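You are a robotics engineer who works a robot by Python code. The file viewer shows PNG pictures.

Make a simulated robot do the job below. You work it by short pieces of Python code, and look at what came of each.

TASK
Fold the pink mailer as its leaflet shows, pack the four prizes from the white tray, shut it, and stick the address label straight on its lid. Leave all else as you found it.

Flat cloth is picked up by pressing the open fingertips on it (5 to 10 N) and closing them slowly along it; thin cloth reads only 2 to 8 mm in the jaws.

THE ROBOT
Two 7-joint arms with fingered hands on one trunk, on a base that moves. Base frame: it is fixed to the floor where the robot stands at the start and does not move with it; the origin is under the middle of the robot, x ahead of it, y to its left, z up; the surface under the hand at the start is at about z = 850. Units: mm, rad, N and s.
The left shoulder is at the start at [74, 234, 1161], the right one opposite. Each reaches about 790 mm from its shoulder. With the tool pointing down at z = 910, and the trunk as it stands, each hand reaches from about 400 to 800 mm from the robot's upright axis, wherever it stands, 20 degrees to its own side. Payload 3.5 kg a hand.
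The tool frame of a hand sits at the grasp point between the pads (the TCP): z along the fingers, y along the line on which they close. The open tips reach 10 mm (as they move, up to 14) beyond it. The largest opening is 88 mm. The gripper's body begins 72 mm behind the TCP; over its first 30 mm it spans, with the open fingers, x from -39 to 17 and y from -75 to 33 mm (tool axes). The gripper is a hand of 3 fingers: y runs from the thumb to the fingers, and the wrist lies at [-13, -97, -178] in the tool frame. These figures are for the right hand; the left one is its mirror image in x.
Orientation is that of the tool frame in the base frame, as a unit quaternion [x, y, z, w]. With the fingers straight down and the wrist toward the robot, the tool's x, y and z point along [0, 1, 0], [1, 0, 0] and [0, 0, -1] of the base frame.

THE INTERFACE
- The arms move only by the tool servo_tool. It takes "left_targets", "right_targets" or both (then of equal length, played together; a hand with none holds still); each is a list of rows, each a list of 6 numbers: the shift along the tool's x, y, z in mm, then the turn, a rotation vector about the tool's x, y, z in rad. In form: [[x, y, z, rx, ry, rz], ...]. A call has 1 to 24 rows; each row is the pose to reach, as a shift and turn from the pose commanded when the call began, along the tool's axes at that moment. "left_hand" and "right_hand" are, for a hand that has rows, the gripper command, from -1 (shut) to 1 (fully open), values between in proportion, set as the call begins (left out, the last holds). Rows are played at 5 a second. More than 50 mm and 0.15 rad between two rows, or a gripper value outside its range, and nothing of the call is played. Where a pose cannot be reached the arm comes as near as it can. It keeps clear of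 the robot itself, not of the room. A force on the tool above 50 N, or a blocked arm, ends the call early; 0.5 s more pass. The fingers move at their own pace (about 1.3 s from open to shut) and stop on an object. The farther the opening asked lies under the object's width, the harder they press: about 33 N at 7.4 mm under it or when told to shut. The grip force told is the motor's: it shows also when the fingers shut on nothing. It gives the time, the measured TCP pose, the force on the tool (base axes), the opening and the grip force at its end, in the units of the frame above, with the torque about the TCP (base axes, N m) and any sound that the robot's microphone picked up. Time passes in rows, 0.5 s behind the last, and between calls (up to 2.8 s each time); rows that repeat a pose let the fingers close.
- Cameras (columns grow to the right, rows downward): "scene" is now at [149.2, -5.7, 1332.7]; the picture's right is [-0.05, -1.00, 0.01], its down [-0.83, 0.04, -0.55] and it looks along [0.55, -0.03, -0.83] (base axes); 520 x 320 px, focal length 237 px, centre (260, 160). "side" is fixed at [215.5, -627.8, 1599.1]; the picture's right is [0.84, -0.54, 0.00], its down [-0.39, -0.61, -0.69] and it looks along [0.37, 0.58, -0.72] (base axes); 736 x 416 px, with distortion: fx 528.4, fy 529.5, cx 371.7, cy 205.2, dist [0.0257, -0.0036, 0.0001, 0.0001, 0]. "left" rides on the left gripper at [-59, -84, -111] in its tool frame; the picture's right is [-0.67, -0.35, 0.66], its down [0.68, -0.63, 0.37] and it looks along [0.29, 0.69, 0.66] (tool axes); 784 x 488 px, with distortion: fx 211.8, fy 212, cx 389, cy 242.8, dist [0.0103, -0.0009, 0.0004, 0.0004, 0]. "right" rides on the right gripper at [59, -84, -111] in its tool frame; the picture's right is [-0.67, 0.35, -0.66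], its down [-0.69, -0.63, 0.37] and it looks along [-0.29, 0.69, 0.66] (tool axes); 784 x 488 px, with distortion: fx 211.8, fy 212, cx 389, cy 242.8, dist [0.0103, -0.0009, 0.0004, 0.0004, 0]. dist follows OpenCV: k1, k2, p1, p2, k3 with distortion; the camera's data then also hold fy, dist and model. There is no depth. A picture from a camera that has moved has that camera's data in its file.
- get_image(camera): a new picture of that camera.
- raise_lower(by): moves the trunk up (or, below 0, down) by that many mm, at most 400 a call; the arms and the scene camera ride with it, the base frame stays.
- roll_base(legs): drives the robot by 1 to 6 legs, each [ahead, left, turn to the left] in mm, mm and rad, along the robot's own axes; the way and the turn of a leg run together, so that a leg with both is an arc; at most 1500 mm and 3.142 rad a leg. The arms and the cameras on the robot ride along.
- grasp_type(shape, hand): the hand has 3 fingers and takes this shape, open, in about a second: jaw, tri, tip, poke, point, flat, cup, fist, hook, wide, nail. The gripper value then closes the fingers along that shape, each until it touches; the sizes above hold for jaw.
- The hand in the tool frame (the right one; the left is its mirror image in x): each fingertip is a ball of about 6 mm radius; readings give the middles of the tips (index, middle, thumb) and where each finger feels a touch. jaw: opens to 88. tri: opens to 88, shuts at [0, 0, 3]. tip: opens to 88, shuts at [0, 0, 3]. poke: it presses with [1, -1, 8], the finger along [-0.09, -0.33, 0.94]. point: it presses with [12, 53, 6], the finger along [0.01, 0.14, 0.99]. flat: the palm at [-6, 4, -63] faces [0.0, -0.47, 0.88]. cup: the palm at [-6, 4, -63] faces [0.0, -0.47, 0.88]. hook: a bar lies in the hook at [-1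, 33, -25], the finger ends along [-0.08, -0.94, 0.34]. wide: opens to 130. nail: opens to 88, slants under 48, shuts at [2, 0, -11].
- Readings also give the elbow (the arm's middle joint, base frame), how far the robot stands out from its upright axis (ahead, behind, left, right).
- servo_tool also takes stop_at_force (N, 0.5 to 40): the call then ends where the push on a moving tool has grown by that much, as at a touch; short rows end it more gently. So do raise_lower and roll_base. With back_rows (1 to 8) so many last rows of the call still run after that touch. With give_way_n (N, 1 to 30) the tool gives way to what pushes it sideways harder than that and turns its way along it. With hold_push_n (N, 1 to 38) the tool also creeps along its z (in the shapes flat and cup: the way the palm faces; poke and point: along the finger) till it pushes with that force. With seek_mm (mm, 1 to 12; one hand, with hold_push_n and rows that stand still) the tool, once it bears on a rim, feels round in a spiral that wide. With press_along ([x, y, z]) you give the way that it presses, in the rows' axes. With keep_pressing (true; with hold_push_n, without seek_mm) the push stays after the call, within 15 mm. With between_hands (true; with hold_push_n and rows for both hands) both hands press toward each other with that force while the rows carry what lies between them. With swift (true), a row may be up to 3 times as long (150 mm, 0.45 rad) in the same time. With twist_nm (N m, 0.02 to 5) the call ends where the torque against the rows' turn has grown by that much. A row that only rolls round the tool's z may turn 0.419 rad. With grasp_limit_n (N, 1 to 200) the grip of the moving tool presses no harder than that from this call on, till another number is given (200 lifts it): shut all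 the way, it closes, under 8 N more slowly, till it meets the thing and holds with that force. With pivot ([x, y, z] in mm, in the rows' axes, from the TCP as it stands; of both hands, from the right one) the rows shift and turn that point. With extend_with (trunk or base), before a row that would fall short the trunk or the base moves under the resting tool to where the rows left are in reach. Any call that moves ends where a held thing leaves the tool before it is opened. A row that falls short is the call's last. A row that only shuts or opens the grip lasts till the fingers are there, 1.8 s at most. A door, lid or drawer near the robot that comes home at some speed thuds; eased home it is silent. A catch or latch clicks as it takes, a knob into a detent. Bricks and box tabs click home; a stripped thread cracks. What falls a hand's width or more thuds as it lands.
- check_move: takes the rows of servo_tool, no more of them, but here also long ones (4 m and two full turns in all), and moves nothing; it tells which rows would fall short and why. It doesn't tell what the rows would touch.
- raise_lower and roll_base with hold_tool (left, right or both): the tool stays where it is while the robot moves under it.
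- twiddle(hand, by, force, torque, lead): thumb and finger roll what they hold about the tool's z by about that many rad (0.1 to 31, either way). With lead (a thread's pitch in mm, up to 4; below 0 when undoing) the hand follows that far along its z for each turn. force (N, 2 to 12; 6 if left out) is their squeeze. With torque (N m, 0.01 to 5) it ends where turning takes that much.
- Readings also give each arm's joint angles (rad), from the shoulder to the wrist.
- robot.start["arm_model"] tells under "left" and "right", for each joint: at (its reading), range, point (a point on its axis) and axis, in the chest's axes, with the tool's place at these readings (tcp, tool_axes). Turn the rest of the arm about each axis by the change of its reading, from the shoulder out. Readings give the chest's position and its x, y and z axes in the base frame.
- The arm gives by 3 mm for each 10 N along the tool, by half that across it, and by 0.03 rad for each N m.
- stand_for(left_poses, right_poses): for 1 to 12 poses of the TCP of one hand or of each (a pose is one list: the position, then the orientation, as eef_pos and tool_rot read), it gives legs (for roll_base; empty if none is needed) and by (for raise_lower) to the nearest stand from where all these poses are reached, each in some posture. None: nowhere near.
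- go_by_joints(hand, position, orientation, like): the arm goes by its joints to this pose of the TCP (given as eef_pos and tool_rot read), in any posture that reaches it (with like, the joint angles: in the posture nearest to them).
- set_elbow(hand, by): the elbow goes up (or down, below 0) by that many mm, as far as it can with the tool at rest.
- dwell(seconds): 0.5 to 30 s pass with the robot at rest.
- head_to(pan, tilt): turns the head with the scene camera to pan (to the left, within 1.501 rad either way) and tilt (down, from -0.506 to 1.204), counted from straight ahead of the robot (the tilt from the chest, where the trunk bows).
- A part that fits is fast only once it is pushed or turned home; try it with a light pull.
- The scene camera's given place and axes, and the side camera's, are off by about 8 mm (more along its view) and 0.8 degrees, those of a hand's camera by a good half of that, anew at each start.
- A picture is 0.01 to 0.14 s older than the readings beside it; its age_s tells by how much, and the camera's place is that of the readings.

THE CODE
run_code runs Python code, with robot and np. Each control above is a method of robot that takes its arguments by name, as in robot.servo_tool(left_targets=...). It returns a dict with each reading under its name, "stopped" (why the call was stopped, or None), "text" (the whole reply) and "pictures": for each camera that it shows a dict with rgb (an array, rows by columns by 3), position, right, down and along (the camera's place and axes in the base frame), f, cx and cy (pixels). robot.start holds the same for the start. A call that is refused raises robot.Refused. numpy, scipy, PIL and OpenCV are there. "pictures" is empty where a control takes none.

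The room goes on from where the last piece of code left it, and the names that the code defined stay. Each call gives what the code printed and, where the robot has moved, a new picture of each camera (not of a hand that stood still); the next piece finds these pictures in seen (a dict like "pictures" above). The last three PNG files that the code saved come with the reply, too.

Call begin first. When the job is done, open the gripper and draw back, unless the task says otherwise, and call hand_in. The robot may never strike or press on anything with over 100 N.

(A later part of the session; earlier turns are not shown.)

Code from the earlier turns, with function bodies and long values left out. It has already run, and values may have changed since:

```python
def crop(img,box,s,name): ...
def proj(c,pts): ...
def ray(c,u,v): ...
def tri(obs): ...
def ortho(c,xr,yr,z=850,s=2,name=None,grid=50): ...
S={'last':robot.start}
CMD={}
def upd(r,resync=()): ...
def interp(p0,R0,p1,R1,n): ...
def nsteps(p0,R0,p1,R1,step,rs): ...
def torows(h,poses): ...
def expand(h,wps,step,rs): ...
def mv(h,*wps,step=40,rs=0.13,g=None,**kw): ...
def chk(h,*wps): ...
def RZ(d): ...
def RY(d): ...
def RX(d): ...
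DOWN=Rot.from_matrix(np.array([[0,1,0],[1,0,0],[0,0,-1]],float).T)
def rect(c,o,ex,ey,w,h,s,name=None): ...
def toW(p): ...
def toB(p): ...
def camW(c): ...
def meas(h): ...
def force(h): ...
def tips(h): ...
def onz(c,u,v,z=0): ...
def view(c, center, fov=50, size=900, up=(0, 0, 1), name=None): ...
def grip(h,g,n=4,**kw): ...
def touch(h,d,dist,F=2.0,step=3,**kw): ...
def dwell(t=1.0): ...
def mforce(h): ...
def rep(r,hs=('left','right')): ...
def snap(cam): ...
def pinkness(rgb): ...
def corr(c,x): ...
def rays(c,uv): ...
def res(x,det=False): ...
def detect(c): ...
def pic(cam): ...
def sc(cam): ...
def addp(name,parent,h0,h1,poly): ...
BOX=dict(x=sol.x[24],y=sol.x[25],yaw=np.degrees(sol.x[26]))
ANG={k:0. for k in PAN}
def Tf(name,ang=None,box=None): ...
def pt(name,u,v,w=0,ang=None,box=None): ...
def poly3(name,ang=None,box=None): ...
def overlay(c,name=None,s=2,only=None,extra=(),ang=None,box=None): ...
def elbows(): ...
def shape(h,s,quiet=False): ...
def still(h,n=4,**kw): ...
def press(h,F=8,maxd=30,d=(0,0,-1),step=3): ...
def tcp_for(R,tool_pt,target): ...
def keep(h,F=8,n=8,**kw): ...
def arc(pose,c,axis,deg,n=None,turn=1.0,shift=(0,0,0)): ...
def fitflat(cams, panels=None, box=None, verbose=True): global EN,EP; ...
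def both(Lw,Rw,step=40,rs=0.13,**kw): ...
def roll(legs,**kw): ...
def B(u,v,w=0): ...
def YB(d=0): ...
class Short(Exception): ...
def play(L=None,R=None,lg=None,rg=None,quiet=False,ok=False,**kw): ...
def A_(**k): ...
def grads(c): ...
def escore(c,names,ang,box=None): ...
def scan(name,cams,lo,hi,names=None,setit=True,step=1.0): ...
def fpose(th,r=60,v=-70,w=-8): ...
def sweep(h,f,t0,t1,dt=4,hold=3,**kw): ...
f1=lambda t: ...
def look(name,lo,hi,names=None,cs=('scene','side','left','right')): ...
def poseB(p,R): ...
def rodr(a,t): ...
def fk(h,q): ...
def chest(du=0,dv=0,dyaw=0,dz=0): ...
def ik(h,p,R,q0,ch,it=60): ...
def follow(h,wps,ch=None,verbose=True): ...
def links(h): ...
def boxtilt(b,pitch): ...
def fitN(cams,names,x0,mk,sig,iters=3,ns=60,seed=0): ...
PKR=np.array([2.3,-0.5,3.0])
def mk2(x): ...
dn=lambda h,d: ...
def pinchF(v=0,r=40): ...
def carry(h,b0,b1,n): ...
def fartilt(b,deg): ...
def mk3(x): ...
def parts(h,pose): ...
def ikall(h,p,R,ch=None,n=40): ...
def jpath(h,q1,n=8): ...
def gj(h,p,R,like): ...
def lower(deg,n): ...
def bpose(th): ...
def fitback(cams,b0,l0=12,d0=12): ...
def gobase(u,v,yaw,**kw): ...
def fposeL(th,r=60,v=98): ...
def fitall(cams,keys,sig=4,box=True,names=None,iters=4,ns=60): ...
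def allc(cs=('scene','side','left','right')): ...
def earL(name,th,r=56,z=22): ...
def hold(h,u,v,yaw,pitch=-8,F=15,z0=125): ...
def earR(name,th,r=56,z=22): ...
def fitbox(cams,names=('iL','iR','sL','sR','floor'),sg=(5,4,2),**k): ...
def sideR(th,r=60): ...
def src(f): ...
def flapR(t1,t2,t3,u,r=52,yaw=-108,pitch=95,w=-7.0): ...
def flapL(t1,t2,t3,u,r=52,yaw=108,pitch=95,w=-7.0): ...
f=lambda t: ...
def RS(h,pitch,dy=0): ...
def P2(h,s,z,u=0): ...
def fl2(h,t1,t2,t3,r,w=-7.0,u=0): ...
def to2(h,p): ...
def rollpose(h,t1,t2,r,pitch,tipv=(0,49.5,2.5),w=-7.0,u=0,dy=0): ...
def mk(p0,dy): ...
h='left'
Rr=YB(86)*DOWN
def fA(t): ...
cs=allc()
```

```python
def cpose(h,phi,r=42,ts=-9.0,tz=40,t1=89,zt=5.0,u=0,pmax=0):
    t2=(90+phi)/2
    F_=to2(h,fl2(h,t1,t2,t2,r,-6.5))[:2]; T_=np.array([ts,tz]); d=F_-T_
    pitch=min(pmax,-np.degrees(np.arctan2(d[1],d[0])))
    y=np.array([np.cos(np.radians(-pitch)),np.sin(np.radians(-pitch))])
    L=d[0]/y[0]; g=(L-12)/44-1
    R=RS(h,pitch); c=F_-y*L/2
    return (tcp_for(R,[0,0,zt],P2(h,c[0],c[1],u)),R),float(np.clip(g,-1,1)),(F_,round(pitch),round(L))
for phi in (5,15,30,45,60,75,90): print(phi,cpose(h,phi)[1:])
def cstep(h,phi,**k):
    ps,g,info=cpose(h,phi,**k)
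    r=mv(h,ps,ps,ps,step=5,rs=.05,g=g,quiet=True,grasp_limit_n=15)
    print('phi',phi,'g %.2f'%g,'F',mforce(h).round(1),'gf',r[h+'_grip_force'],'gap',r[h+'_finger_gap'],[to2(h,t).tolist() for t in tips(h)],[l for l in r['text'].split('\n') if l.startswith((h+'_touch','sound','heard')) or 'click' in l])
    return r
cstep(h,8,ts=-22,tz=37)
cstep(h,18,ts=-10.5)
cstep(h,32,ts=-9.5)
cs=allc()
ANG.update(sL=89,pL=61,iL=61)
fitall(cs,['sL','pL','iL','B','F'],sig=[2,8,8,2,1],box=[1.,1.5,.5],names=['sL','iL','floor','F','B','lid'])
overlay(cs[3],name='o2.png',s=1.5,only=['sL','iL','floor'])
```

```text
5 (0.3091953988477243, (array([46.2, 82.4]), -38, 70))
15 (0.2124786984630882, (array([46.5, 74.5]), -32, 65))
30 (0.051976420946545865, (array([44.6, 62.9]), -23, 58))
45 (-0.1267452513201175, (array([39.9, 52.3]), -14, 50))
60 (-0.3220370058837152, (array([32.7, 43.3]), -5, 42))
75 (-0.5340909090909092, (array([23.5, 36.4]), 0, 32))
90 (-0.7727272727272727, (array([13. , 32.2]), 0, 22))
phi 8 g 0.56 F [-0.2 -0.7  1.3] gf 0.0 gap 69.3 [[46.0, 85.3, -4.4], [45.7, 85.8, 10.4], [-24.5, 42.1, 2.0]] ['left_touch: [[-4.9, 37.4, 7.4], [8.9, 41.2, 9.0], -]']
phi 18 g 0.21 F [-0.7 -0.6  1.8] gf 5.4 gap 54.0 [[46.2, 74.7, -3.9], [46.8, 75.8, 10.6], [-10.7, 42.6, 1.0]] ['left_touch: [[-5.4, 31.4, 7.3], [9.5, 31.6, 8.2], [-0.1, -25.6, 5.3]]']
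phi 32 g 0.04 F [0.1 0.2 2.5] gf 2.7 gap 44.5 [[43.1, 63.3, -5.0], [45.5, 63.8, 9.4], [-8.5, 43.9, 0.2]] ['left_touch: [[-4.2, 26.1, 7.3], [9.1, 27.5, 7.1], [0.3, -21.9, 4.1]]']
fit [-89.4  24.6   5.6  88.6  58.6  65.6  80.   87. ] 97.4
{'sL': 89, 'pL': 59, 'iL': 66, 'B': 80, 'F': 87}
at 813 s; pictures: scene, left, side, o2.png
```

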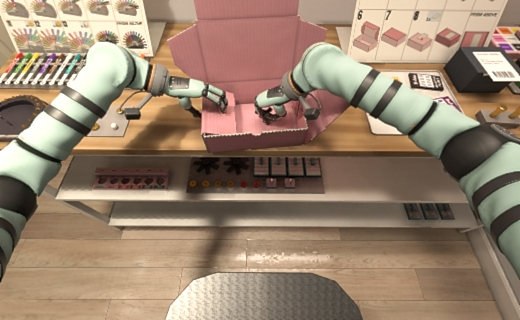

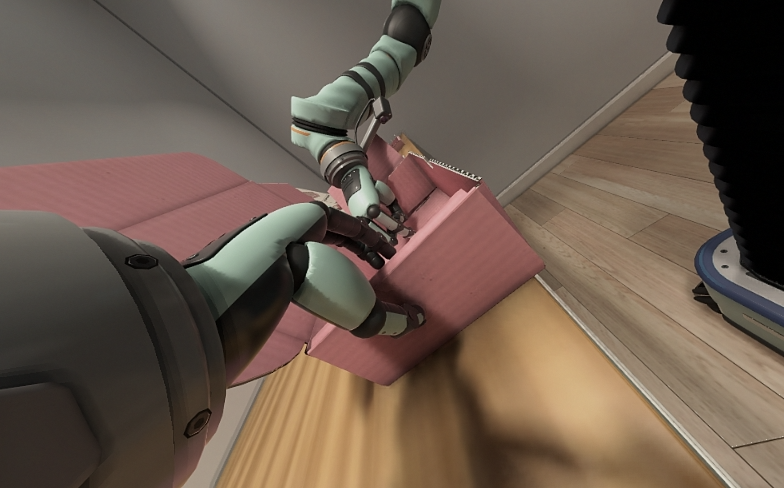

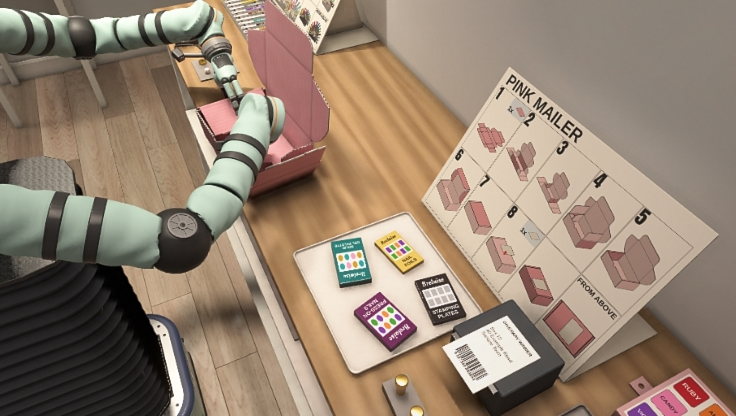

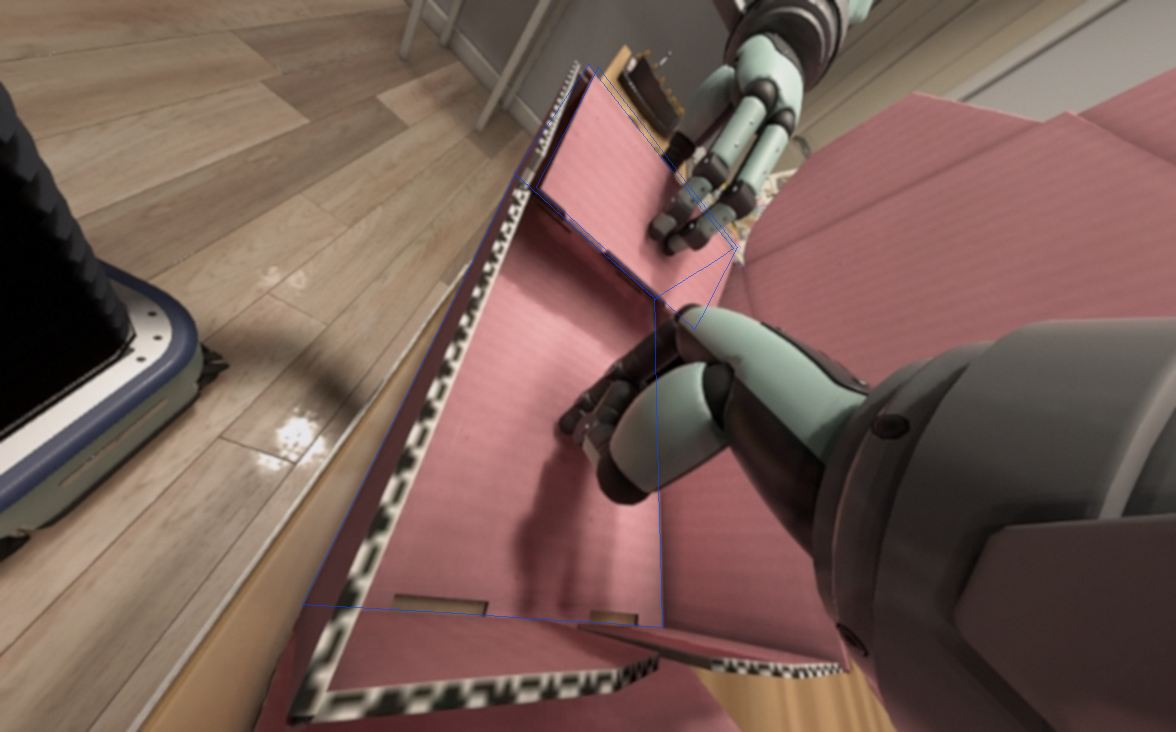

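```python
BOX['y']=22.3
cstep(h,46,ts=-9)
cstep(h,60,ts=-9)
cstep(h,73,ts=-8.5)
cs=allc()
view(cs[3],B(0,100,35),fov=55,size=800,name='v1.png')
print(S['last']['text'][-400:])
```

```text
phi 46 g -0.14 F [-0.8  0.3  1.6] gf 3.3 gap 37.1 [[38.9, 54.4, -2.9], [39.6, 55.5, 12.0], [-8.9, 44.2, 2.5]] ['left_touch: [[-5.6, 21.3, 6.0], [9.0, 22.5, 6.5], [-1.2, -18.2, 3.0]]']
phi 60 g -0.32 F [-0.3  1.2  1.3] gf 2.1 gap 26.1 [[29.0, 45.4, -4.2], [30.7, 45.9, 9.6], [-7.4, 44.2, -0.2]] ['left_touch: [[-4.6, 14.8, 5.6], -, [-0.4, -11.8, 1.6]]']
phi 73 g -0.52 F [0.5 1.1 5. ] gf 4.0 gap 21.2 [[24.5, 40.1, -5.1], [24.8, 40.3, 8.9], [-4.3, 39.6, 0.3]] ['left_touch: [[-5.3, 12.9, 4.0], -, [0.2, -7.6, 1.7]]']
0.155]
right_elbow: [246.3, -84.5, 1031.4]
left joints allow a turn about the tool's z of: [1.571, -2.269]
trunk travel left (down, up): [-228.0, 227.0]
robot x, y, heading: [-46.5, 273.0, -0.114]
stands out: [581.0, 255.0, 479.0, 392.0]
chest position: [-33.4, 272.4, 1150.9]
chest axes: [[0.9839, -0.1142, -0.1377], [0.1151, 0.9934, -0.0012], [0.1369, -0.0147, 0.9905]]
head pan, tilt: [0.0, 0.901]
at 818 s; pictures: scene, right, left, side, v1.png
```

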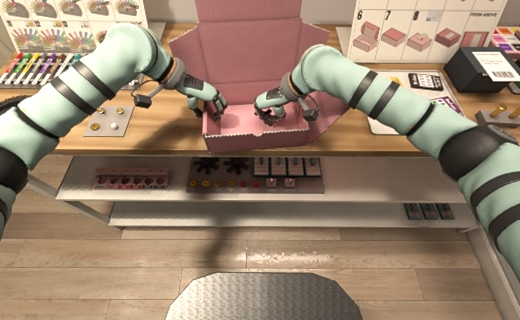

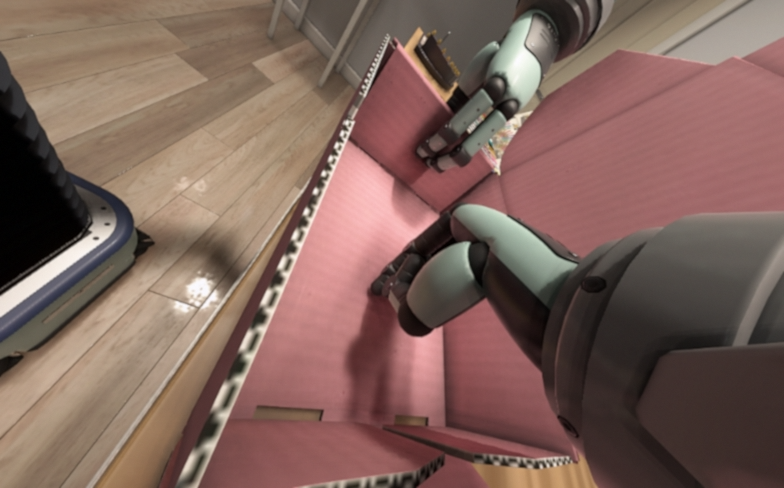

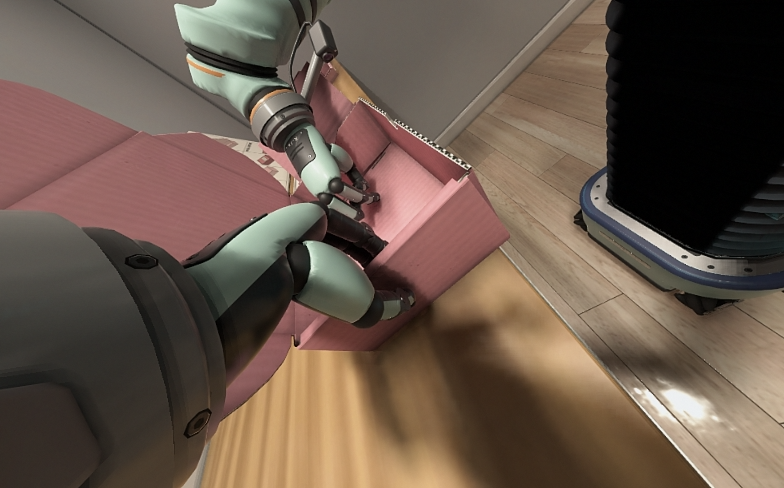

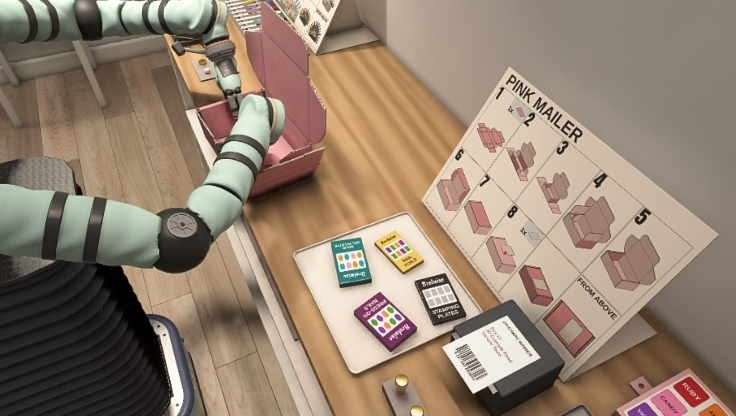

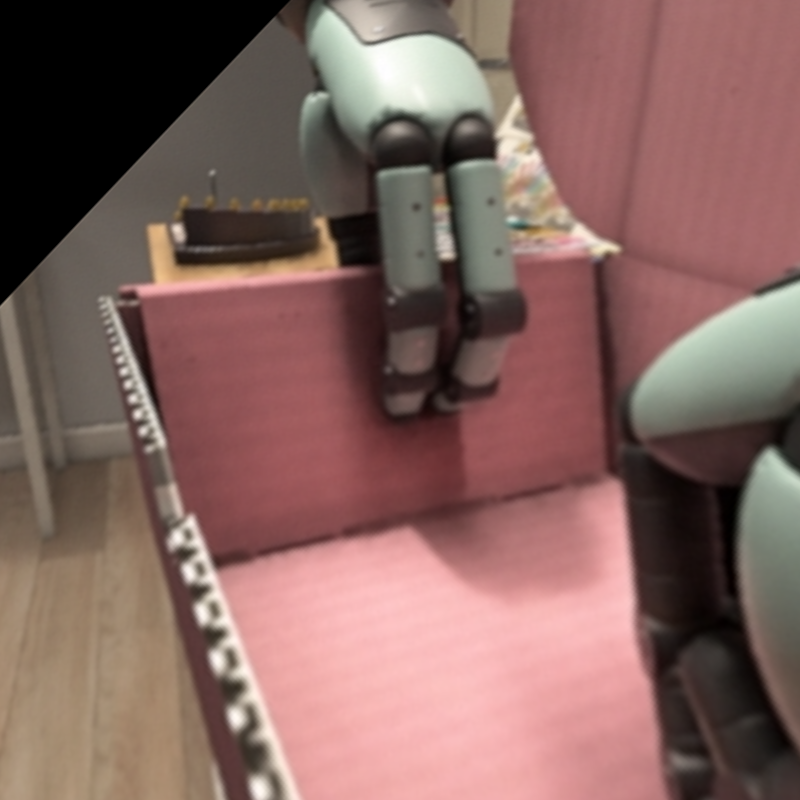

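```python
ANG.update(sL=90,pL=80,iL=83)
fitall(cs,['sL','iL','B','F'],sig=[1.5,4,2,1.5],box=[1.,3,.5],names=['sL','iL','floor','F','B','lid','sR','iR'])
overlay(cs[0],name='o1.png',s=2)
print([to2(h,t).tolist() for t in tips(h)])
```

```text
fit [-91.2  21.5   5.4  87.6  74.1  83.4  87.6] 89.7
{'sL': 88, 'iL': 74, 'B': 83, 'F': 88}
[[23.9, 40.1, -3.6], [24.2, 40.3, 10.4], [-5.0, 39.6, 1.7]]
at 818 s; pictures: o1.png
```

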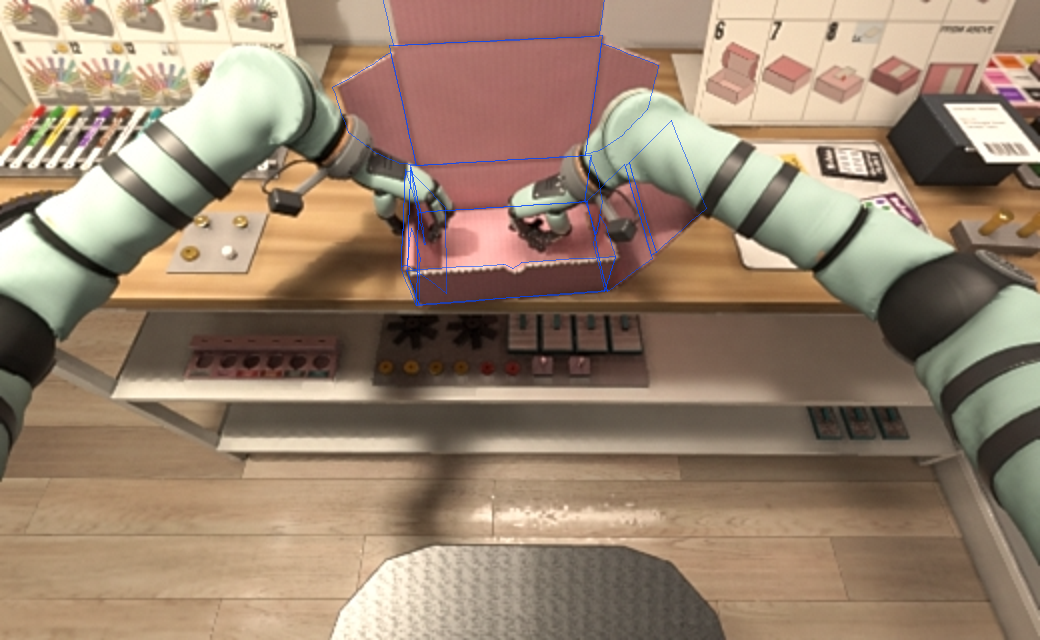

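```python
nm=['floor','F','B','lid','dL','dR','tuck']
for y in range(10,26,2):
    print(y,[round(1000*escore(c,nm,ANG,dict(BOX,y=y)),1) for c in cs])
BOX['y']=16
fitall(cs,['B','F','lid'],sig=2,box=[1.,1.5,.5],names=nm)
fitall(cs,['sL','pL','iL'],sig=[3,5,5],box=False,names=['sL','iL'])
overlay(cs[0],name='o1.png',s=2); overlay(cs[3],name='o2.png',s=1.5,only=['sL','iL','floor','F','B']); overlay(cs[2],name='o3.png',s=1.5,only=['sL','iL','floor','F','B'])
print([to2(h,t).tolist() for t in tips(h)])
```

```text
10 [np.float64(22.5), np.float64(20.0), np.float64(10.0), np.float64(14.2)]
12 [np.float64(23.1), np.float64(21.2), np.float64(11.1), np.float64(15.4)]
14 [np.float64(24.5), np.float64(23.1), np.float64(11.7), np.float64(17.5)]
16 [np.float64(26.0), np.float64(24.4), np.float64(13.8), np.float64(17.3)]
18 [np.float64(25.3), np.float64(25.0), np.float64(14.8), np.float64(19.0)]
20 [np.float64(23.9), np.float64(25.1), np.float64(17.4), np.float64(17.3)]
22 [np.float64(25.3), np.float64(24.9), np.float64(18.8), np.float64(18.2)]
24 [np.float64(25.2), np.float64(24.5), np.float64(18.6), np.float64(16.6)]
fit [-90.7  16.    5.6  83.7  87.7   4.1] 86.6
{'B': 84, 'F': 88, 'lid': 4}
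fit [-90.7  16.    5.6  83.3  73.9  66.4] 92.7
{'sL': 83, 'pL': 74, 'iL': 66}
[[18.4, 40.1, -3.4], [18.7, 40.3, 10.6], [-10.5, 39.6, 2.0]]
at 818 s; pictures: o1.png, o2.png, o3.png
```

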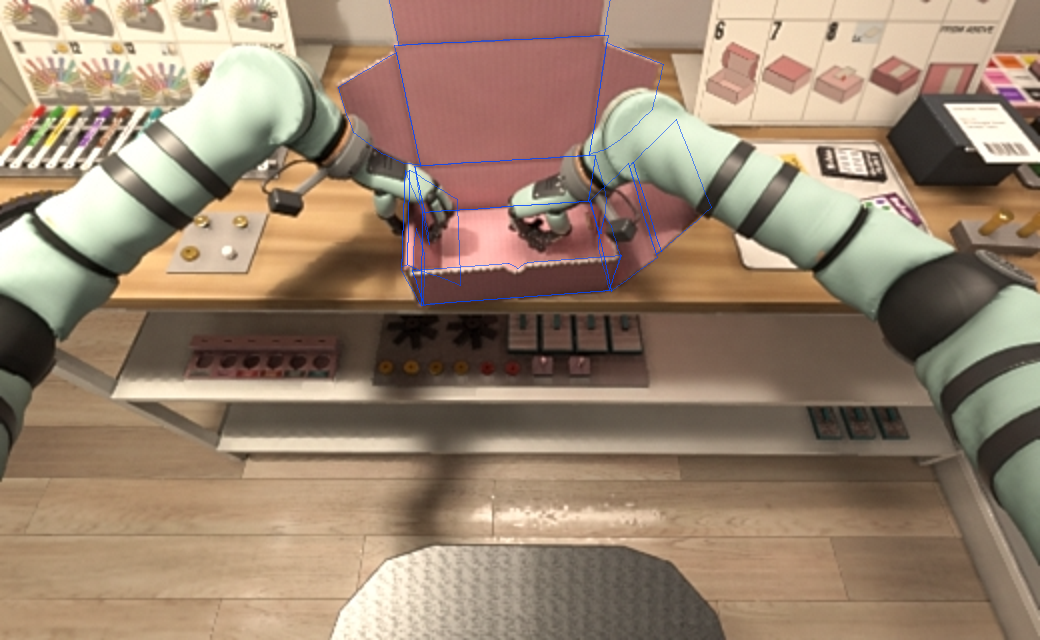

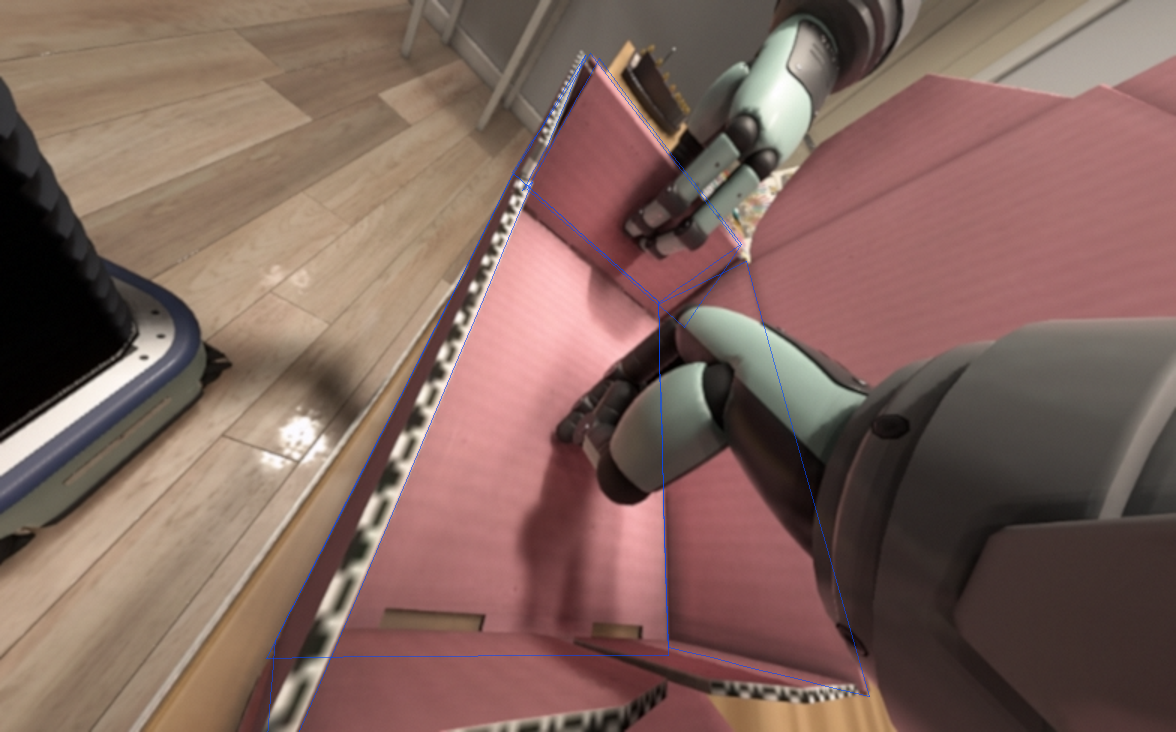

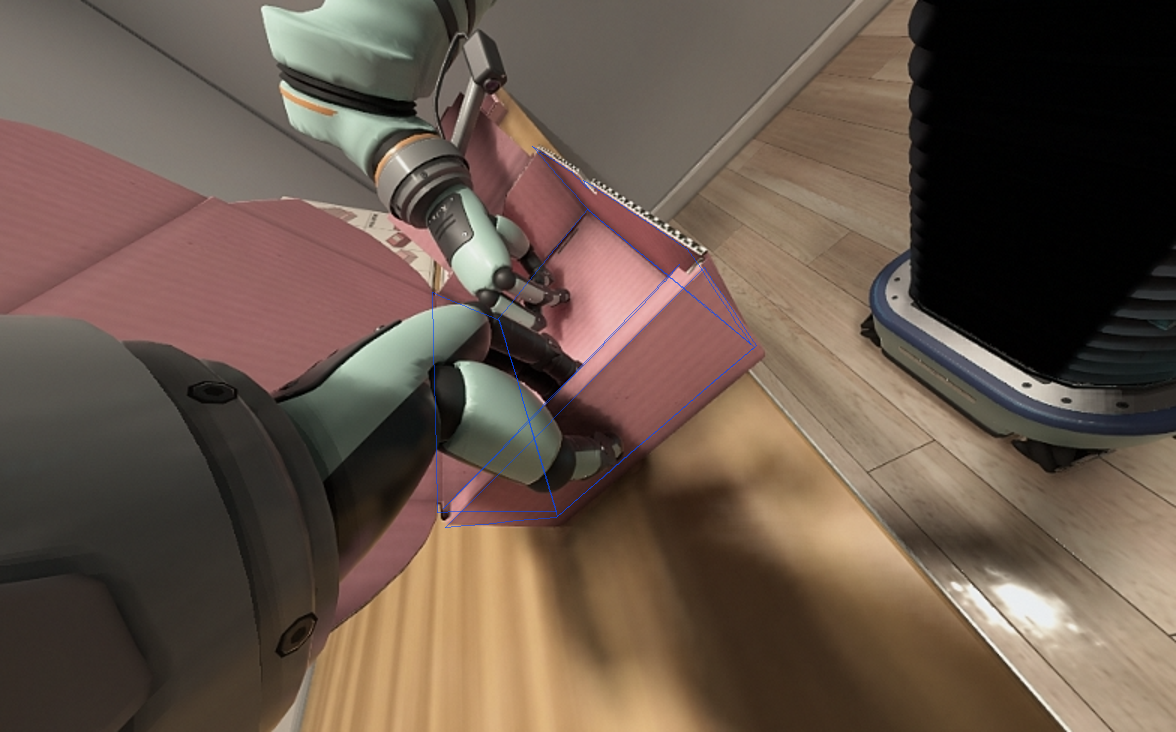

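```python
BOX['y']=20.5
R=RS(h,0)
ps=(tcp_for(R,[0,0,4],P2(h,4.5,33)),R)
r=mv(h,ps,ps,ps,ps,step=4,g=-0.72,grasp_limit_n=15)
r=grip(h,-0.95,n=4,grasp_limit_n=15)
print([to2(h,t).tolist() for t in tips(h)])
cs=allc()
view(cs[3],B(0,100,35),fov=55,size=800,name='v1.png')
```

```text
L p [-101.1  130.6   41.6] err [0.2 0.1 4.6] dR 0.004 F [ 2.8 -0.5 11.5] gap 20.0 gf 15.1 tips [[-105, 115, 39], [-91, 115, 40], [-101, 143, 40]]
  | left_touch: [[-4.8, 12.6, 4.4], [9.0, 13.2, 3.0], [0.2, -7.7, 1.6]] | right_still pressing with: 20 | right_touch: [[7.3, -10.3, 2.5], -, -]
L p [-101.1  130.5   41.7] err [0.3 0.  4.7] dR 0.003 F [ 3.3 -0.3 11.3] gap 19.9 gf 15.1 tips [[-105, 115, 39], [-91, 115, 40], [-101, 143, 40]]
  | left_touch: [[-4.2, 13.3, 4.0], [9.2, 12.5, 4.3], [0.2, -7.4, 2.1]] | right_still pressing with: 20 | right_touch: [[5.9, -10.1, 3.7], -, -]
[[19.6, 38.9, -5.3], [20.6, 39.6, 8.9], [-7.6, 39.8, 1.3]]
at 820 s; pictures: scene, side, v1.png
```

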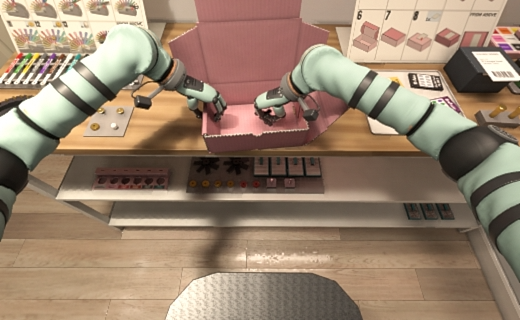

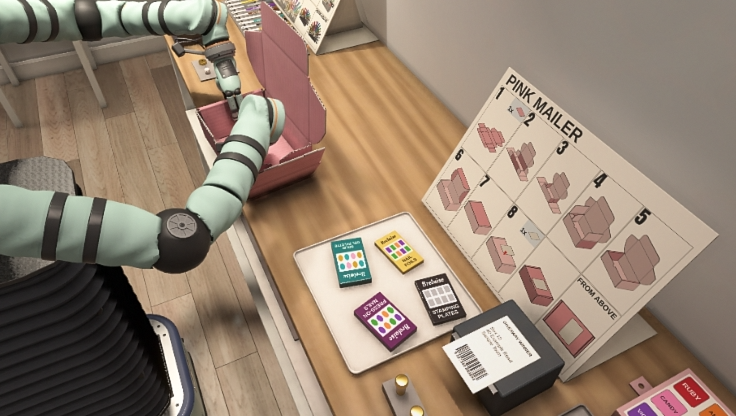

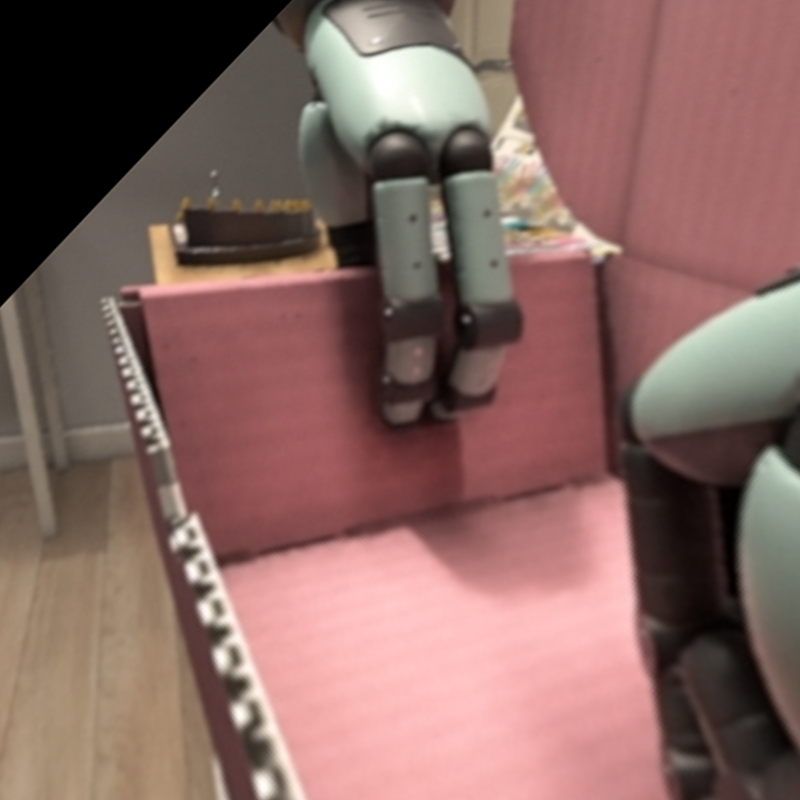

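```python
p,R=CMD[h]
r=mv(h,(p+[0,0,6],R),(p+[0,0,6],R),(p+[0,0,6],R),step=3,grasp_limit_n=15)
r=grip(h,-1,n=5,grasp_limit_n=24)
print([to2(h,t).tolist() for t in tips(h)])
cs=allc()
view(cs[3],B(0,100,35),fov=55,size=800,name='v1.png')
```

```text
L p [-100.2  128.7   43.6] err [ 1.2 -1.8  0.6] dR 0.003 F [ 2.7 -1.4  0.6] gap 19.3 gf 14.6 tips [[-103, 112, 41], [-89, 113, 42], [-100, 141, 42]]
  | left_touch: [[-3.8, 13.3, 3.7], [10.6, 12.4, 3.8], [-0.2, -7.5, 2.2]] | right_still pressing with: 20 | right_touch: [[6.7, -11.3, 3.4], -, -]
L p [-99.8 128.8  43.6] err [ 1.5 -1.7  0.6] dR 0.003 F [ 3.3 -1.1  0.3] gap 16.3 gf 23.7 tips [[-103, 116, 41], [-90, 116, 41], [-101, 140, 42]]
  | left_touch: [[-4.8, 9.7, 2.5], [9.3, 10.0, 2.5], [-0.4, -7.6, 1.8]] | right_still pressing with: 20 | right_touch: [[7.7, -11.0, 3.6], -, -]
[[19.1, 40.9, -3.4], [20.5, 41.2, 9.9], [-5.3, 41.8, 1.2]]
at 823 s; pictures: scene, left, side, v1.png
```

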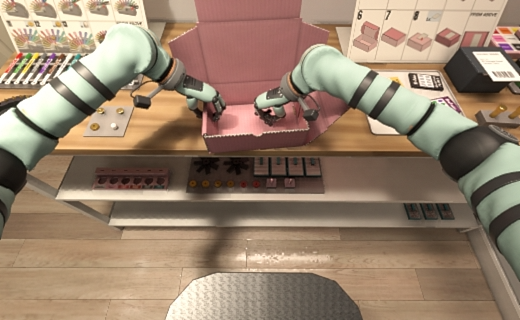

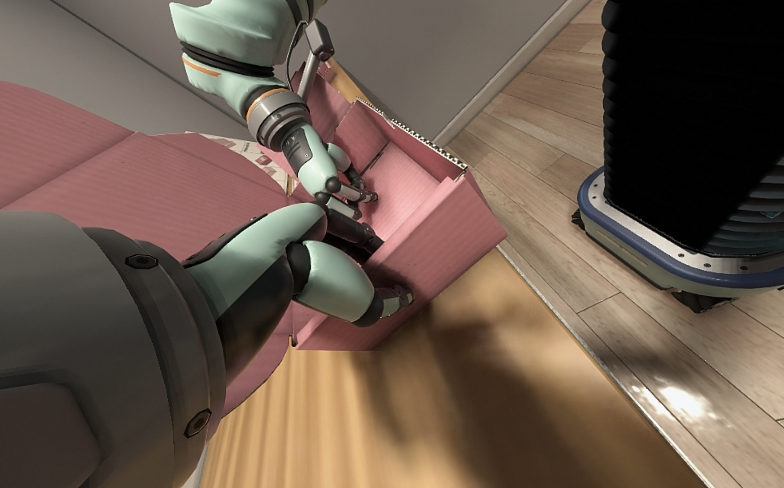

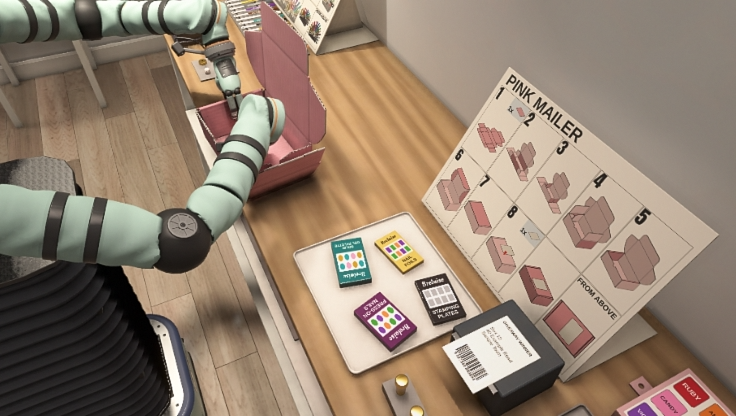

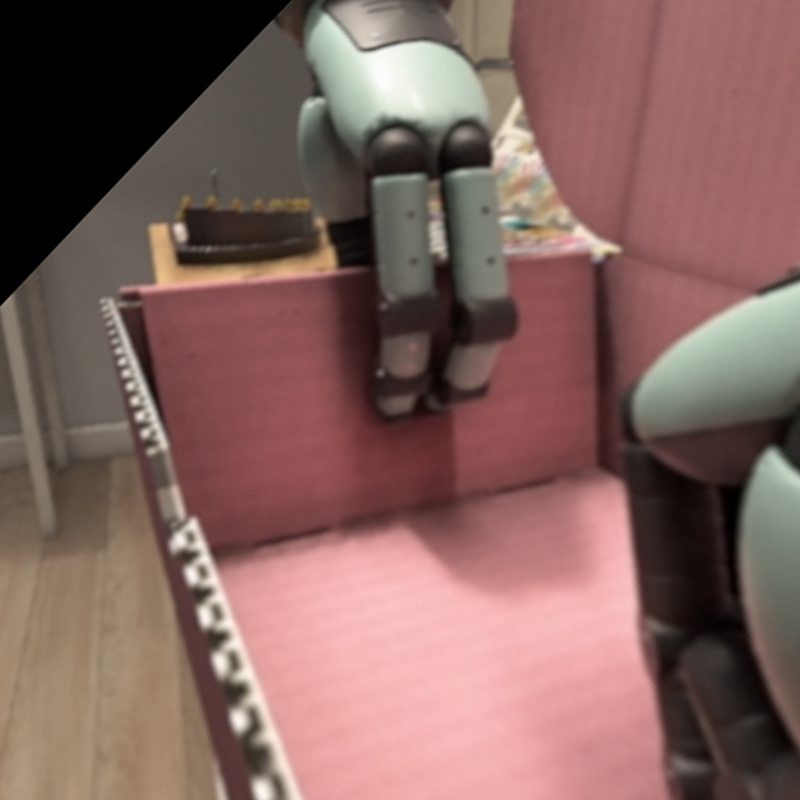

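```python
p,R=CMD[h]
r=mv(h,*[(p+[0,0,1],R)]*5,g=-1,grasp_limit_n=34)
print([to2(h,t).tolist() for t in tips(h)])
cs=allc()
view(cs[3],B(0,100,35),fov=55,size=800,name='v1.png')
```

```text
L p [-102.5  131.4   42.3] err [-1.2  1.  -1.7] dR 0.003 F [ 1.4  3.  -0.1] gap 10.0 gf 33.2 tips [[-106, 123, 41], [-94, 123, 42], [-104, 138, 42]]
  | left_touch: [[-4.4, 4.8, 2.5], [8.2, 5.3, -0.1], [0.1, -3.6, 0.9]] | right_still pressing with: 20 | right_touch: [[6.9, -10.9, 3.1], -, -]
[[11.6, 40.7, -5.3], [12.4, 42.5, 6.5], [-3.7, 42.4, -1.7]]
at 825 s; pictures: scene, left, side, v1.png
```

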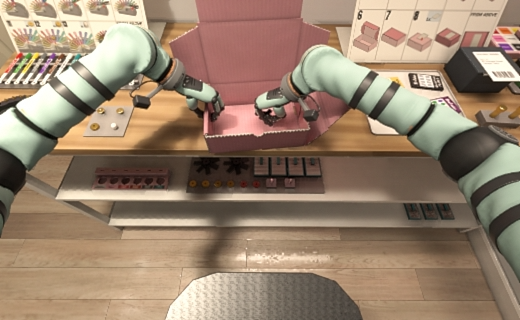

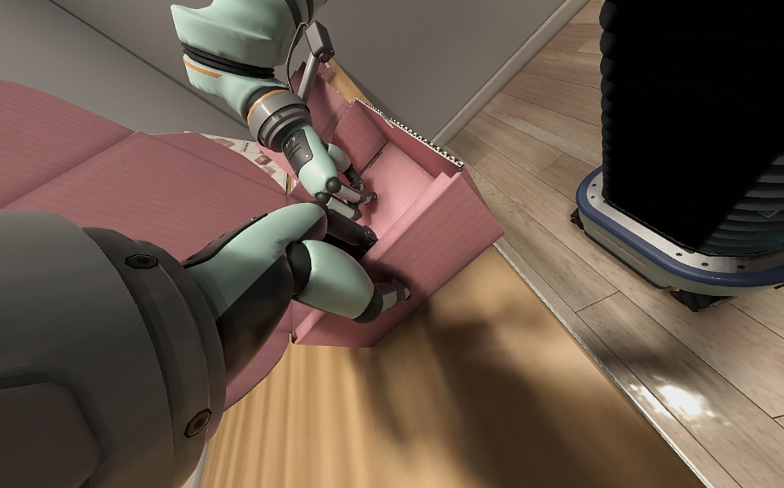

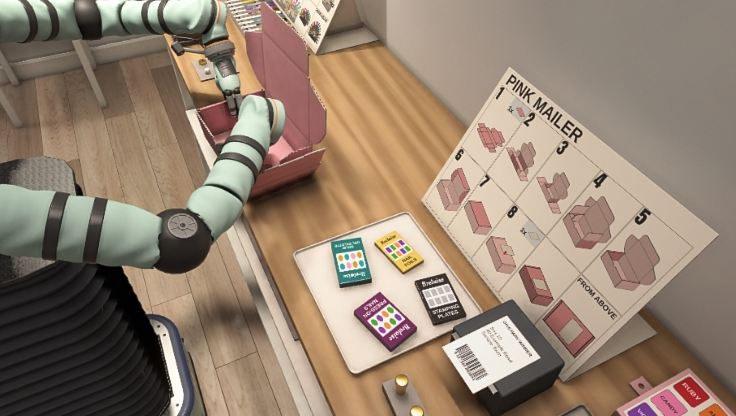

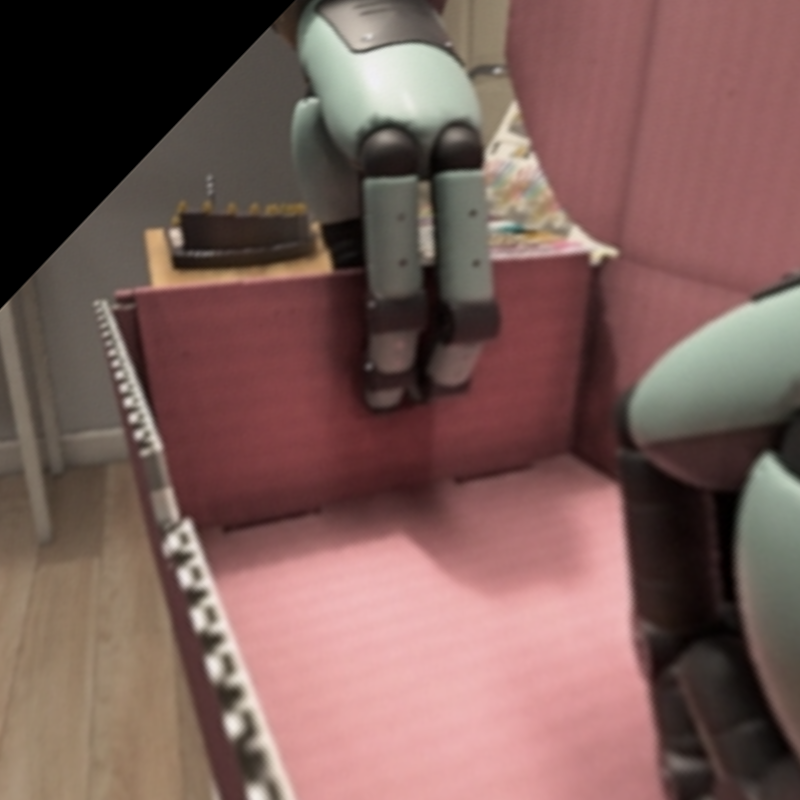

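```python
print([l for l in r['text'].split('\n') if 'sound' in l.lower() or 'click' in l.lower() or 'hear' in l.lower()])
print(r.keys())
r=grip(h,-0.6,n=4)
r=grip(h,0.0,n=4)
cs=allc()
view(cs[3],B(0,100,35),fov=55,size=800,name='v1.png')
```

```text
[]
dict_keys(['stopped', 'text', 'clock', 'left_eef_pos', 'left_tool_rot', 'left_contact_force', 'left_mean force', 'left_moment', 'left_finger_gap', 'left_grip_force', 'left_shape', 'left_fingertips', 'left_touch', 'left_joint angles', 'left_elbow', 'right_eef_pos', 'right_tool_rot', 'right_contact_force', 'right_mean force', 'right_still pressing with', 'right_moment', 'right_finger_gap', 'right_grip_force', 'right_shape', 'right_fingertips', 'right_touch', 'right_joint angles', 'right_elbow', "left joints allow a turn about the tool's z of", 'trunk travel left (down, up)', 'robot x, y, heading', 'stands out', 'chest position', 'chest axes', 'head pan, tilt', 'pictures'])
L p [-101.9  128.3   43.4] err [-0.5 -2.2 -0.6] dR 0.004 F [ 0.3  1.3 -0.3] gap 18.1 gf 0.1 tips [[-106, 117, 42], [-92, 119, 43], [-104, 140, 43]]
  | left_touch: [-, [7.3, 4.5, 0.6], [-1.0, -5.8, 0.9]] | right_still pressing with: 20 | right_touch: [[6.7, -11.7, 3.3], -, -] | heard: click, click
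L p [-102.1  128.2   43.6] err [-0.5 -1.4 -0.2] dR 0.003 F [ 0.3  0.1 -0.2] gap 44.2 gf 0.1 tips [[-104, 99, 41], [-91, 101, 40], [-105, 157, 41]]
  | right_still pressing with: 20 | right_touch: [[7.3, -11.1, 2.7], -, -]
at 828 s; pictures: scene, left, side, v1.png
```

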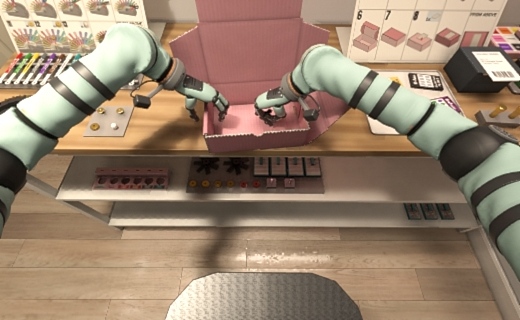

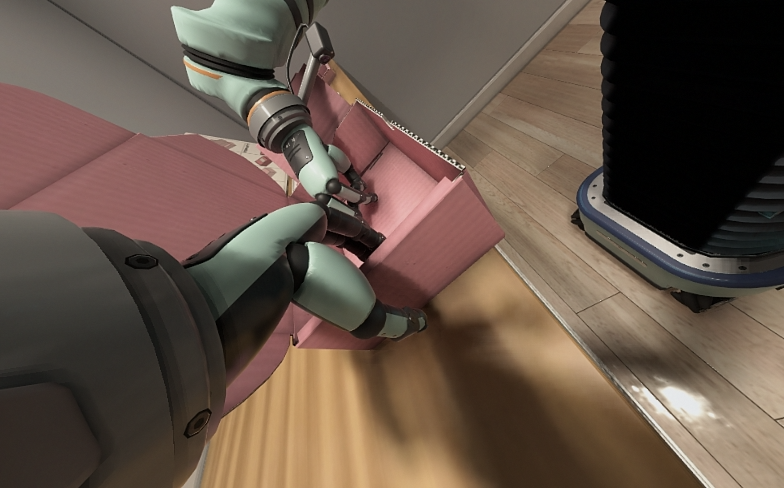

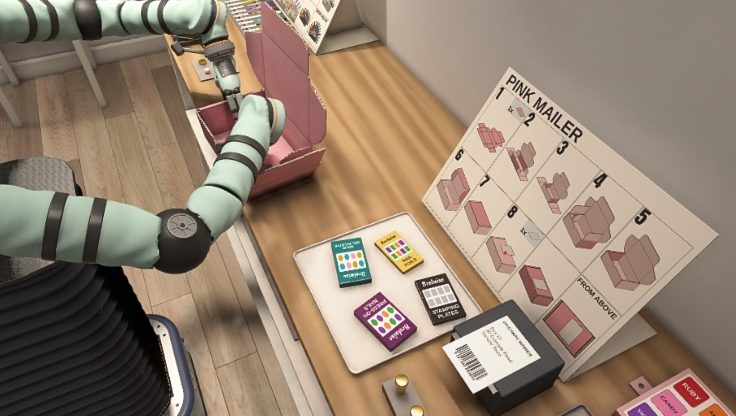

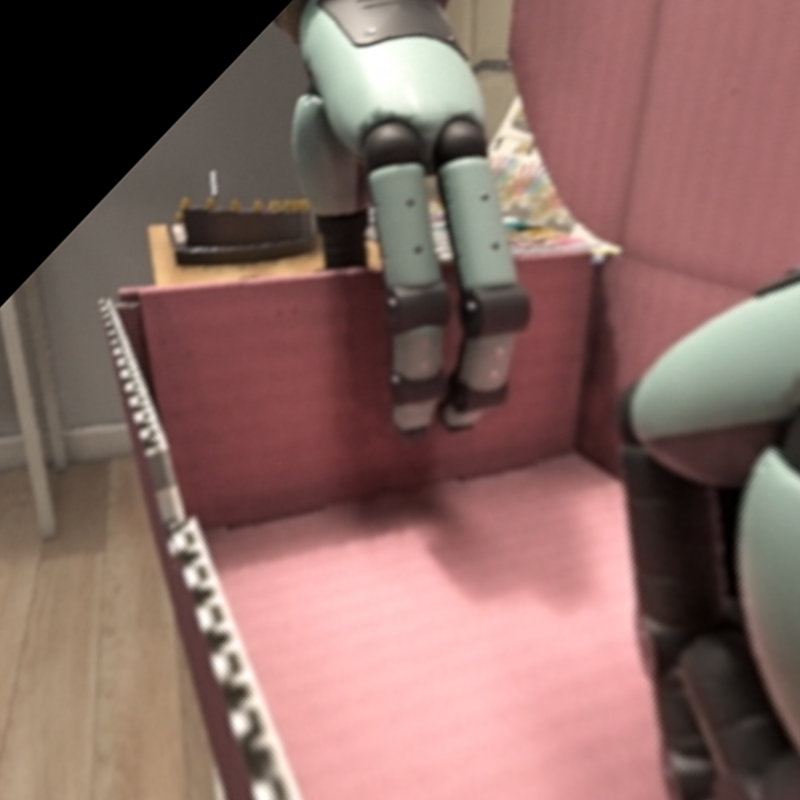

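```python
p,R=CMD['left']; mv('left',(p+[0,0,110],R),quiet=True)
p,R=CMD['right']; mv('right',(p+[0,0,30],R),(p+[-15,0,200],R),step=30,quiet=True)
shape('left','poke',quiet=True)
h='right'
mv(h,(P2(h,-130,235,-10),RS(h,-35,-12)),quiet=True)
shape(h,'jaw',quiet=True)
cs=allc()
ANG.update(sL=89,pL=90,iL=90,sR=55,pR=0,iR=2,eFL=90,eBL=90)
fitall(cs,['B','F','lid','sR','sL'],sig=2,box=[2,3,.7])
fitall(cs,['B','F','lid','sR','sL','dL','dR'],sig=1.5,box=[1,1,.4])
scan('eFR',cs,60,105); scan('eBR',cs,60,105)
overlay(cs[0],name='o1.png',s=2); overlay(cs[3],name='o2.png',s=1.5); overlay(cs[2],name='o3.png',s=1.5)
```

```text
fit [-91.3  19.3   5.3  83.6  86.9   4.1  54.8  88.7] 121.3
{'B': 84, 'F': 87, 'lid': 4, 'sR': 55, 'sL': 89}
fit [-91.2  18.7   5.3  83.4  87.8   4.5  55.5  89.3  13.7  -0.2] 121.9
{'B': 83, 'F': 88, 'lid': 4, 'sR': 55, 'sL': 89, 'dL': 14, 'dR': 0}
eFR [(93.0, 126.9), (88.0, 113.1), (85.0, 107.7)]
eBR [(90.0, 87.7), (96.0, 77.6), (82.0, 71.8)]
at 837 s; pictures: scene, right, left, side, o1.png, o2.png, o3.png
```

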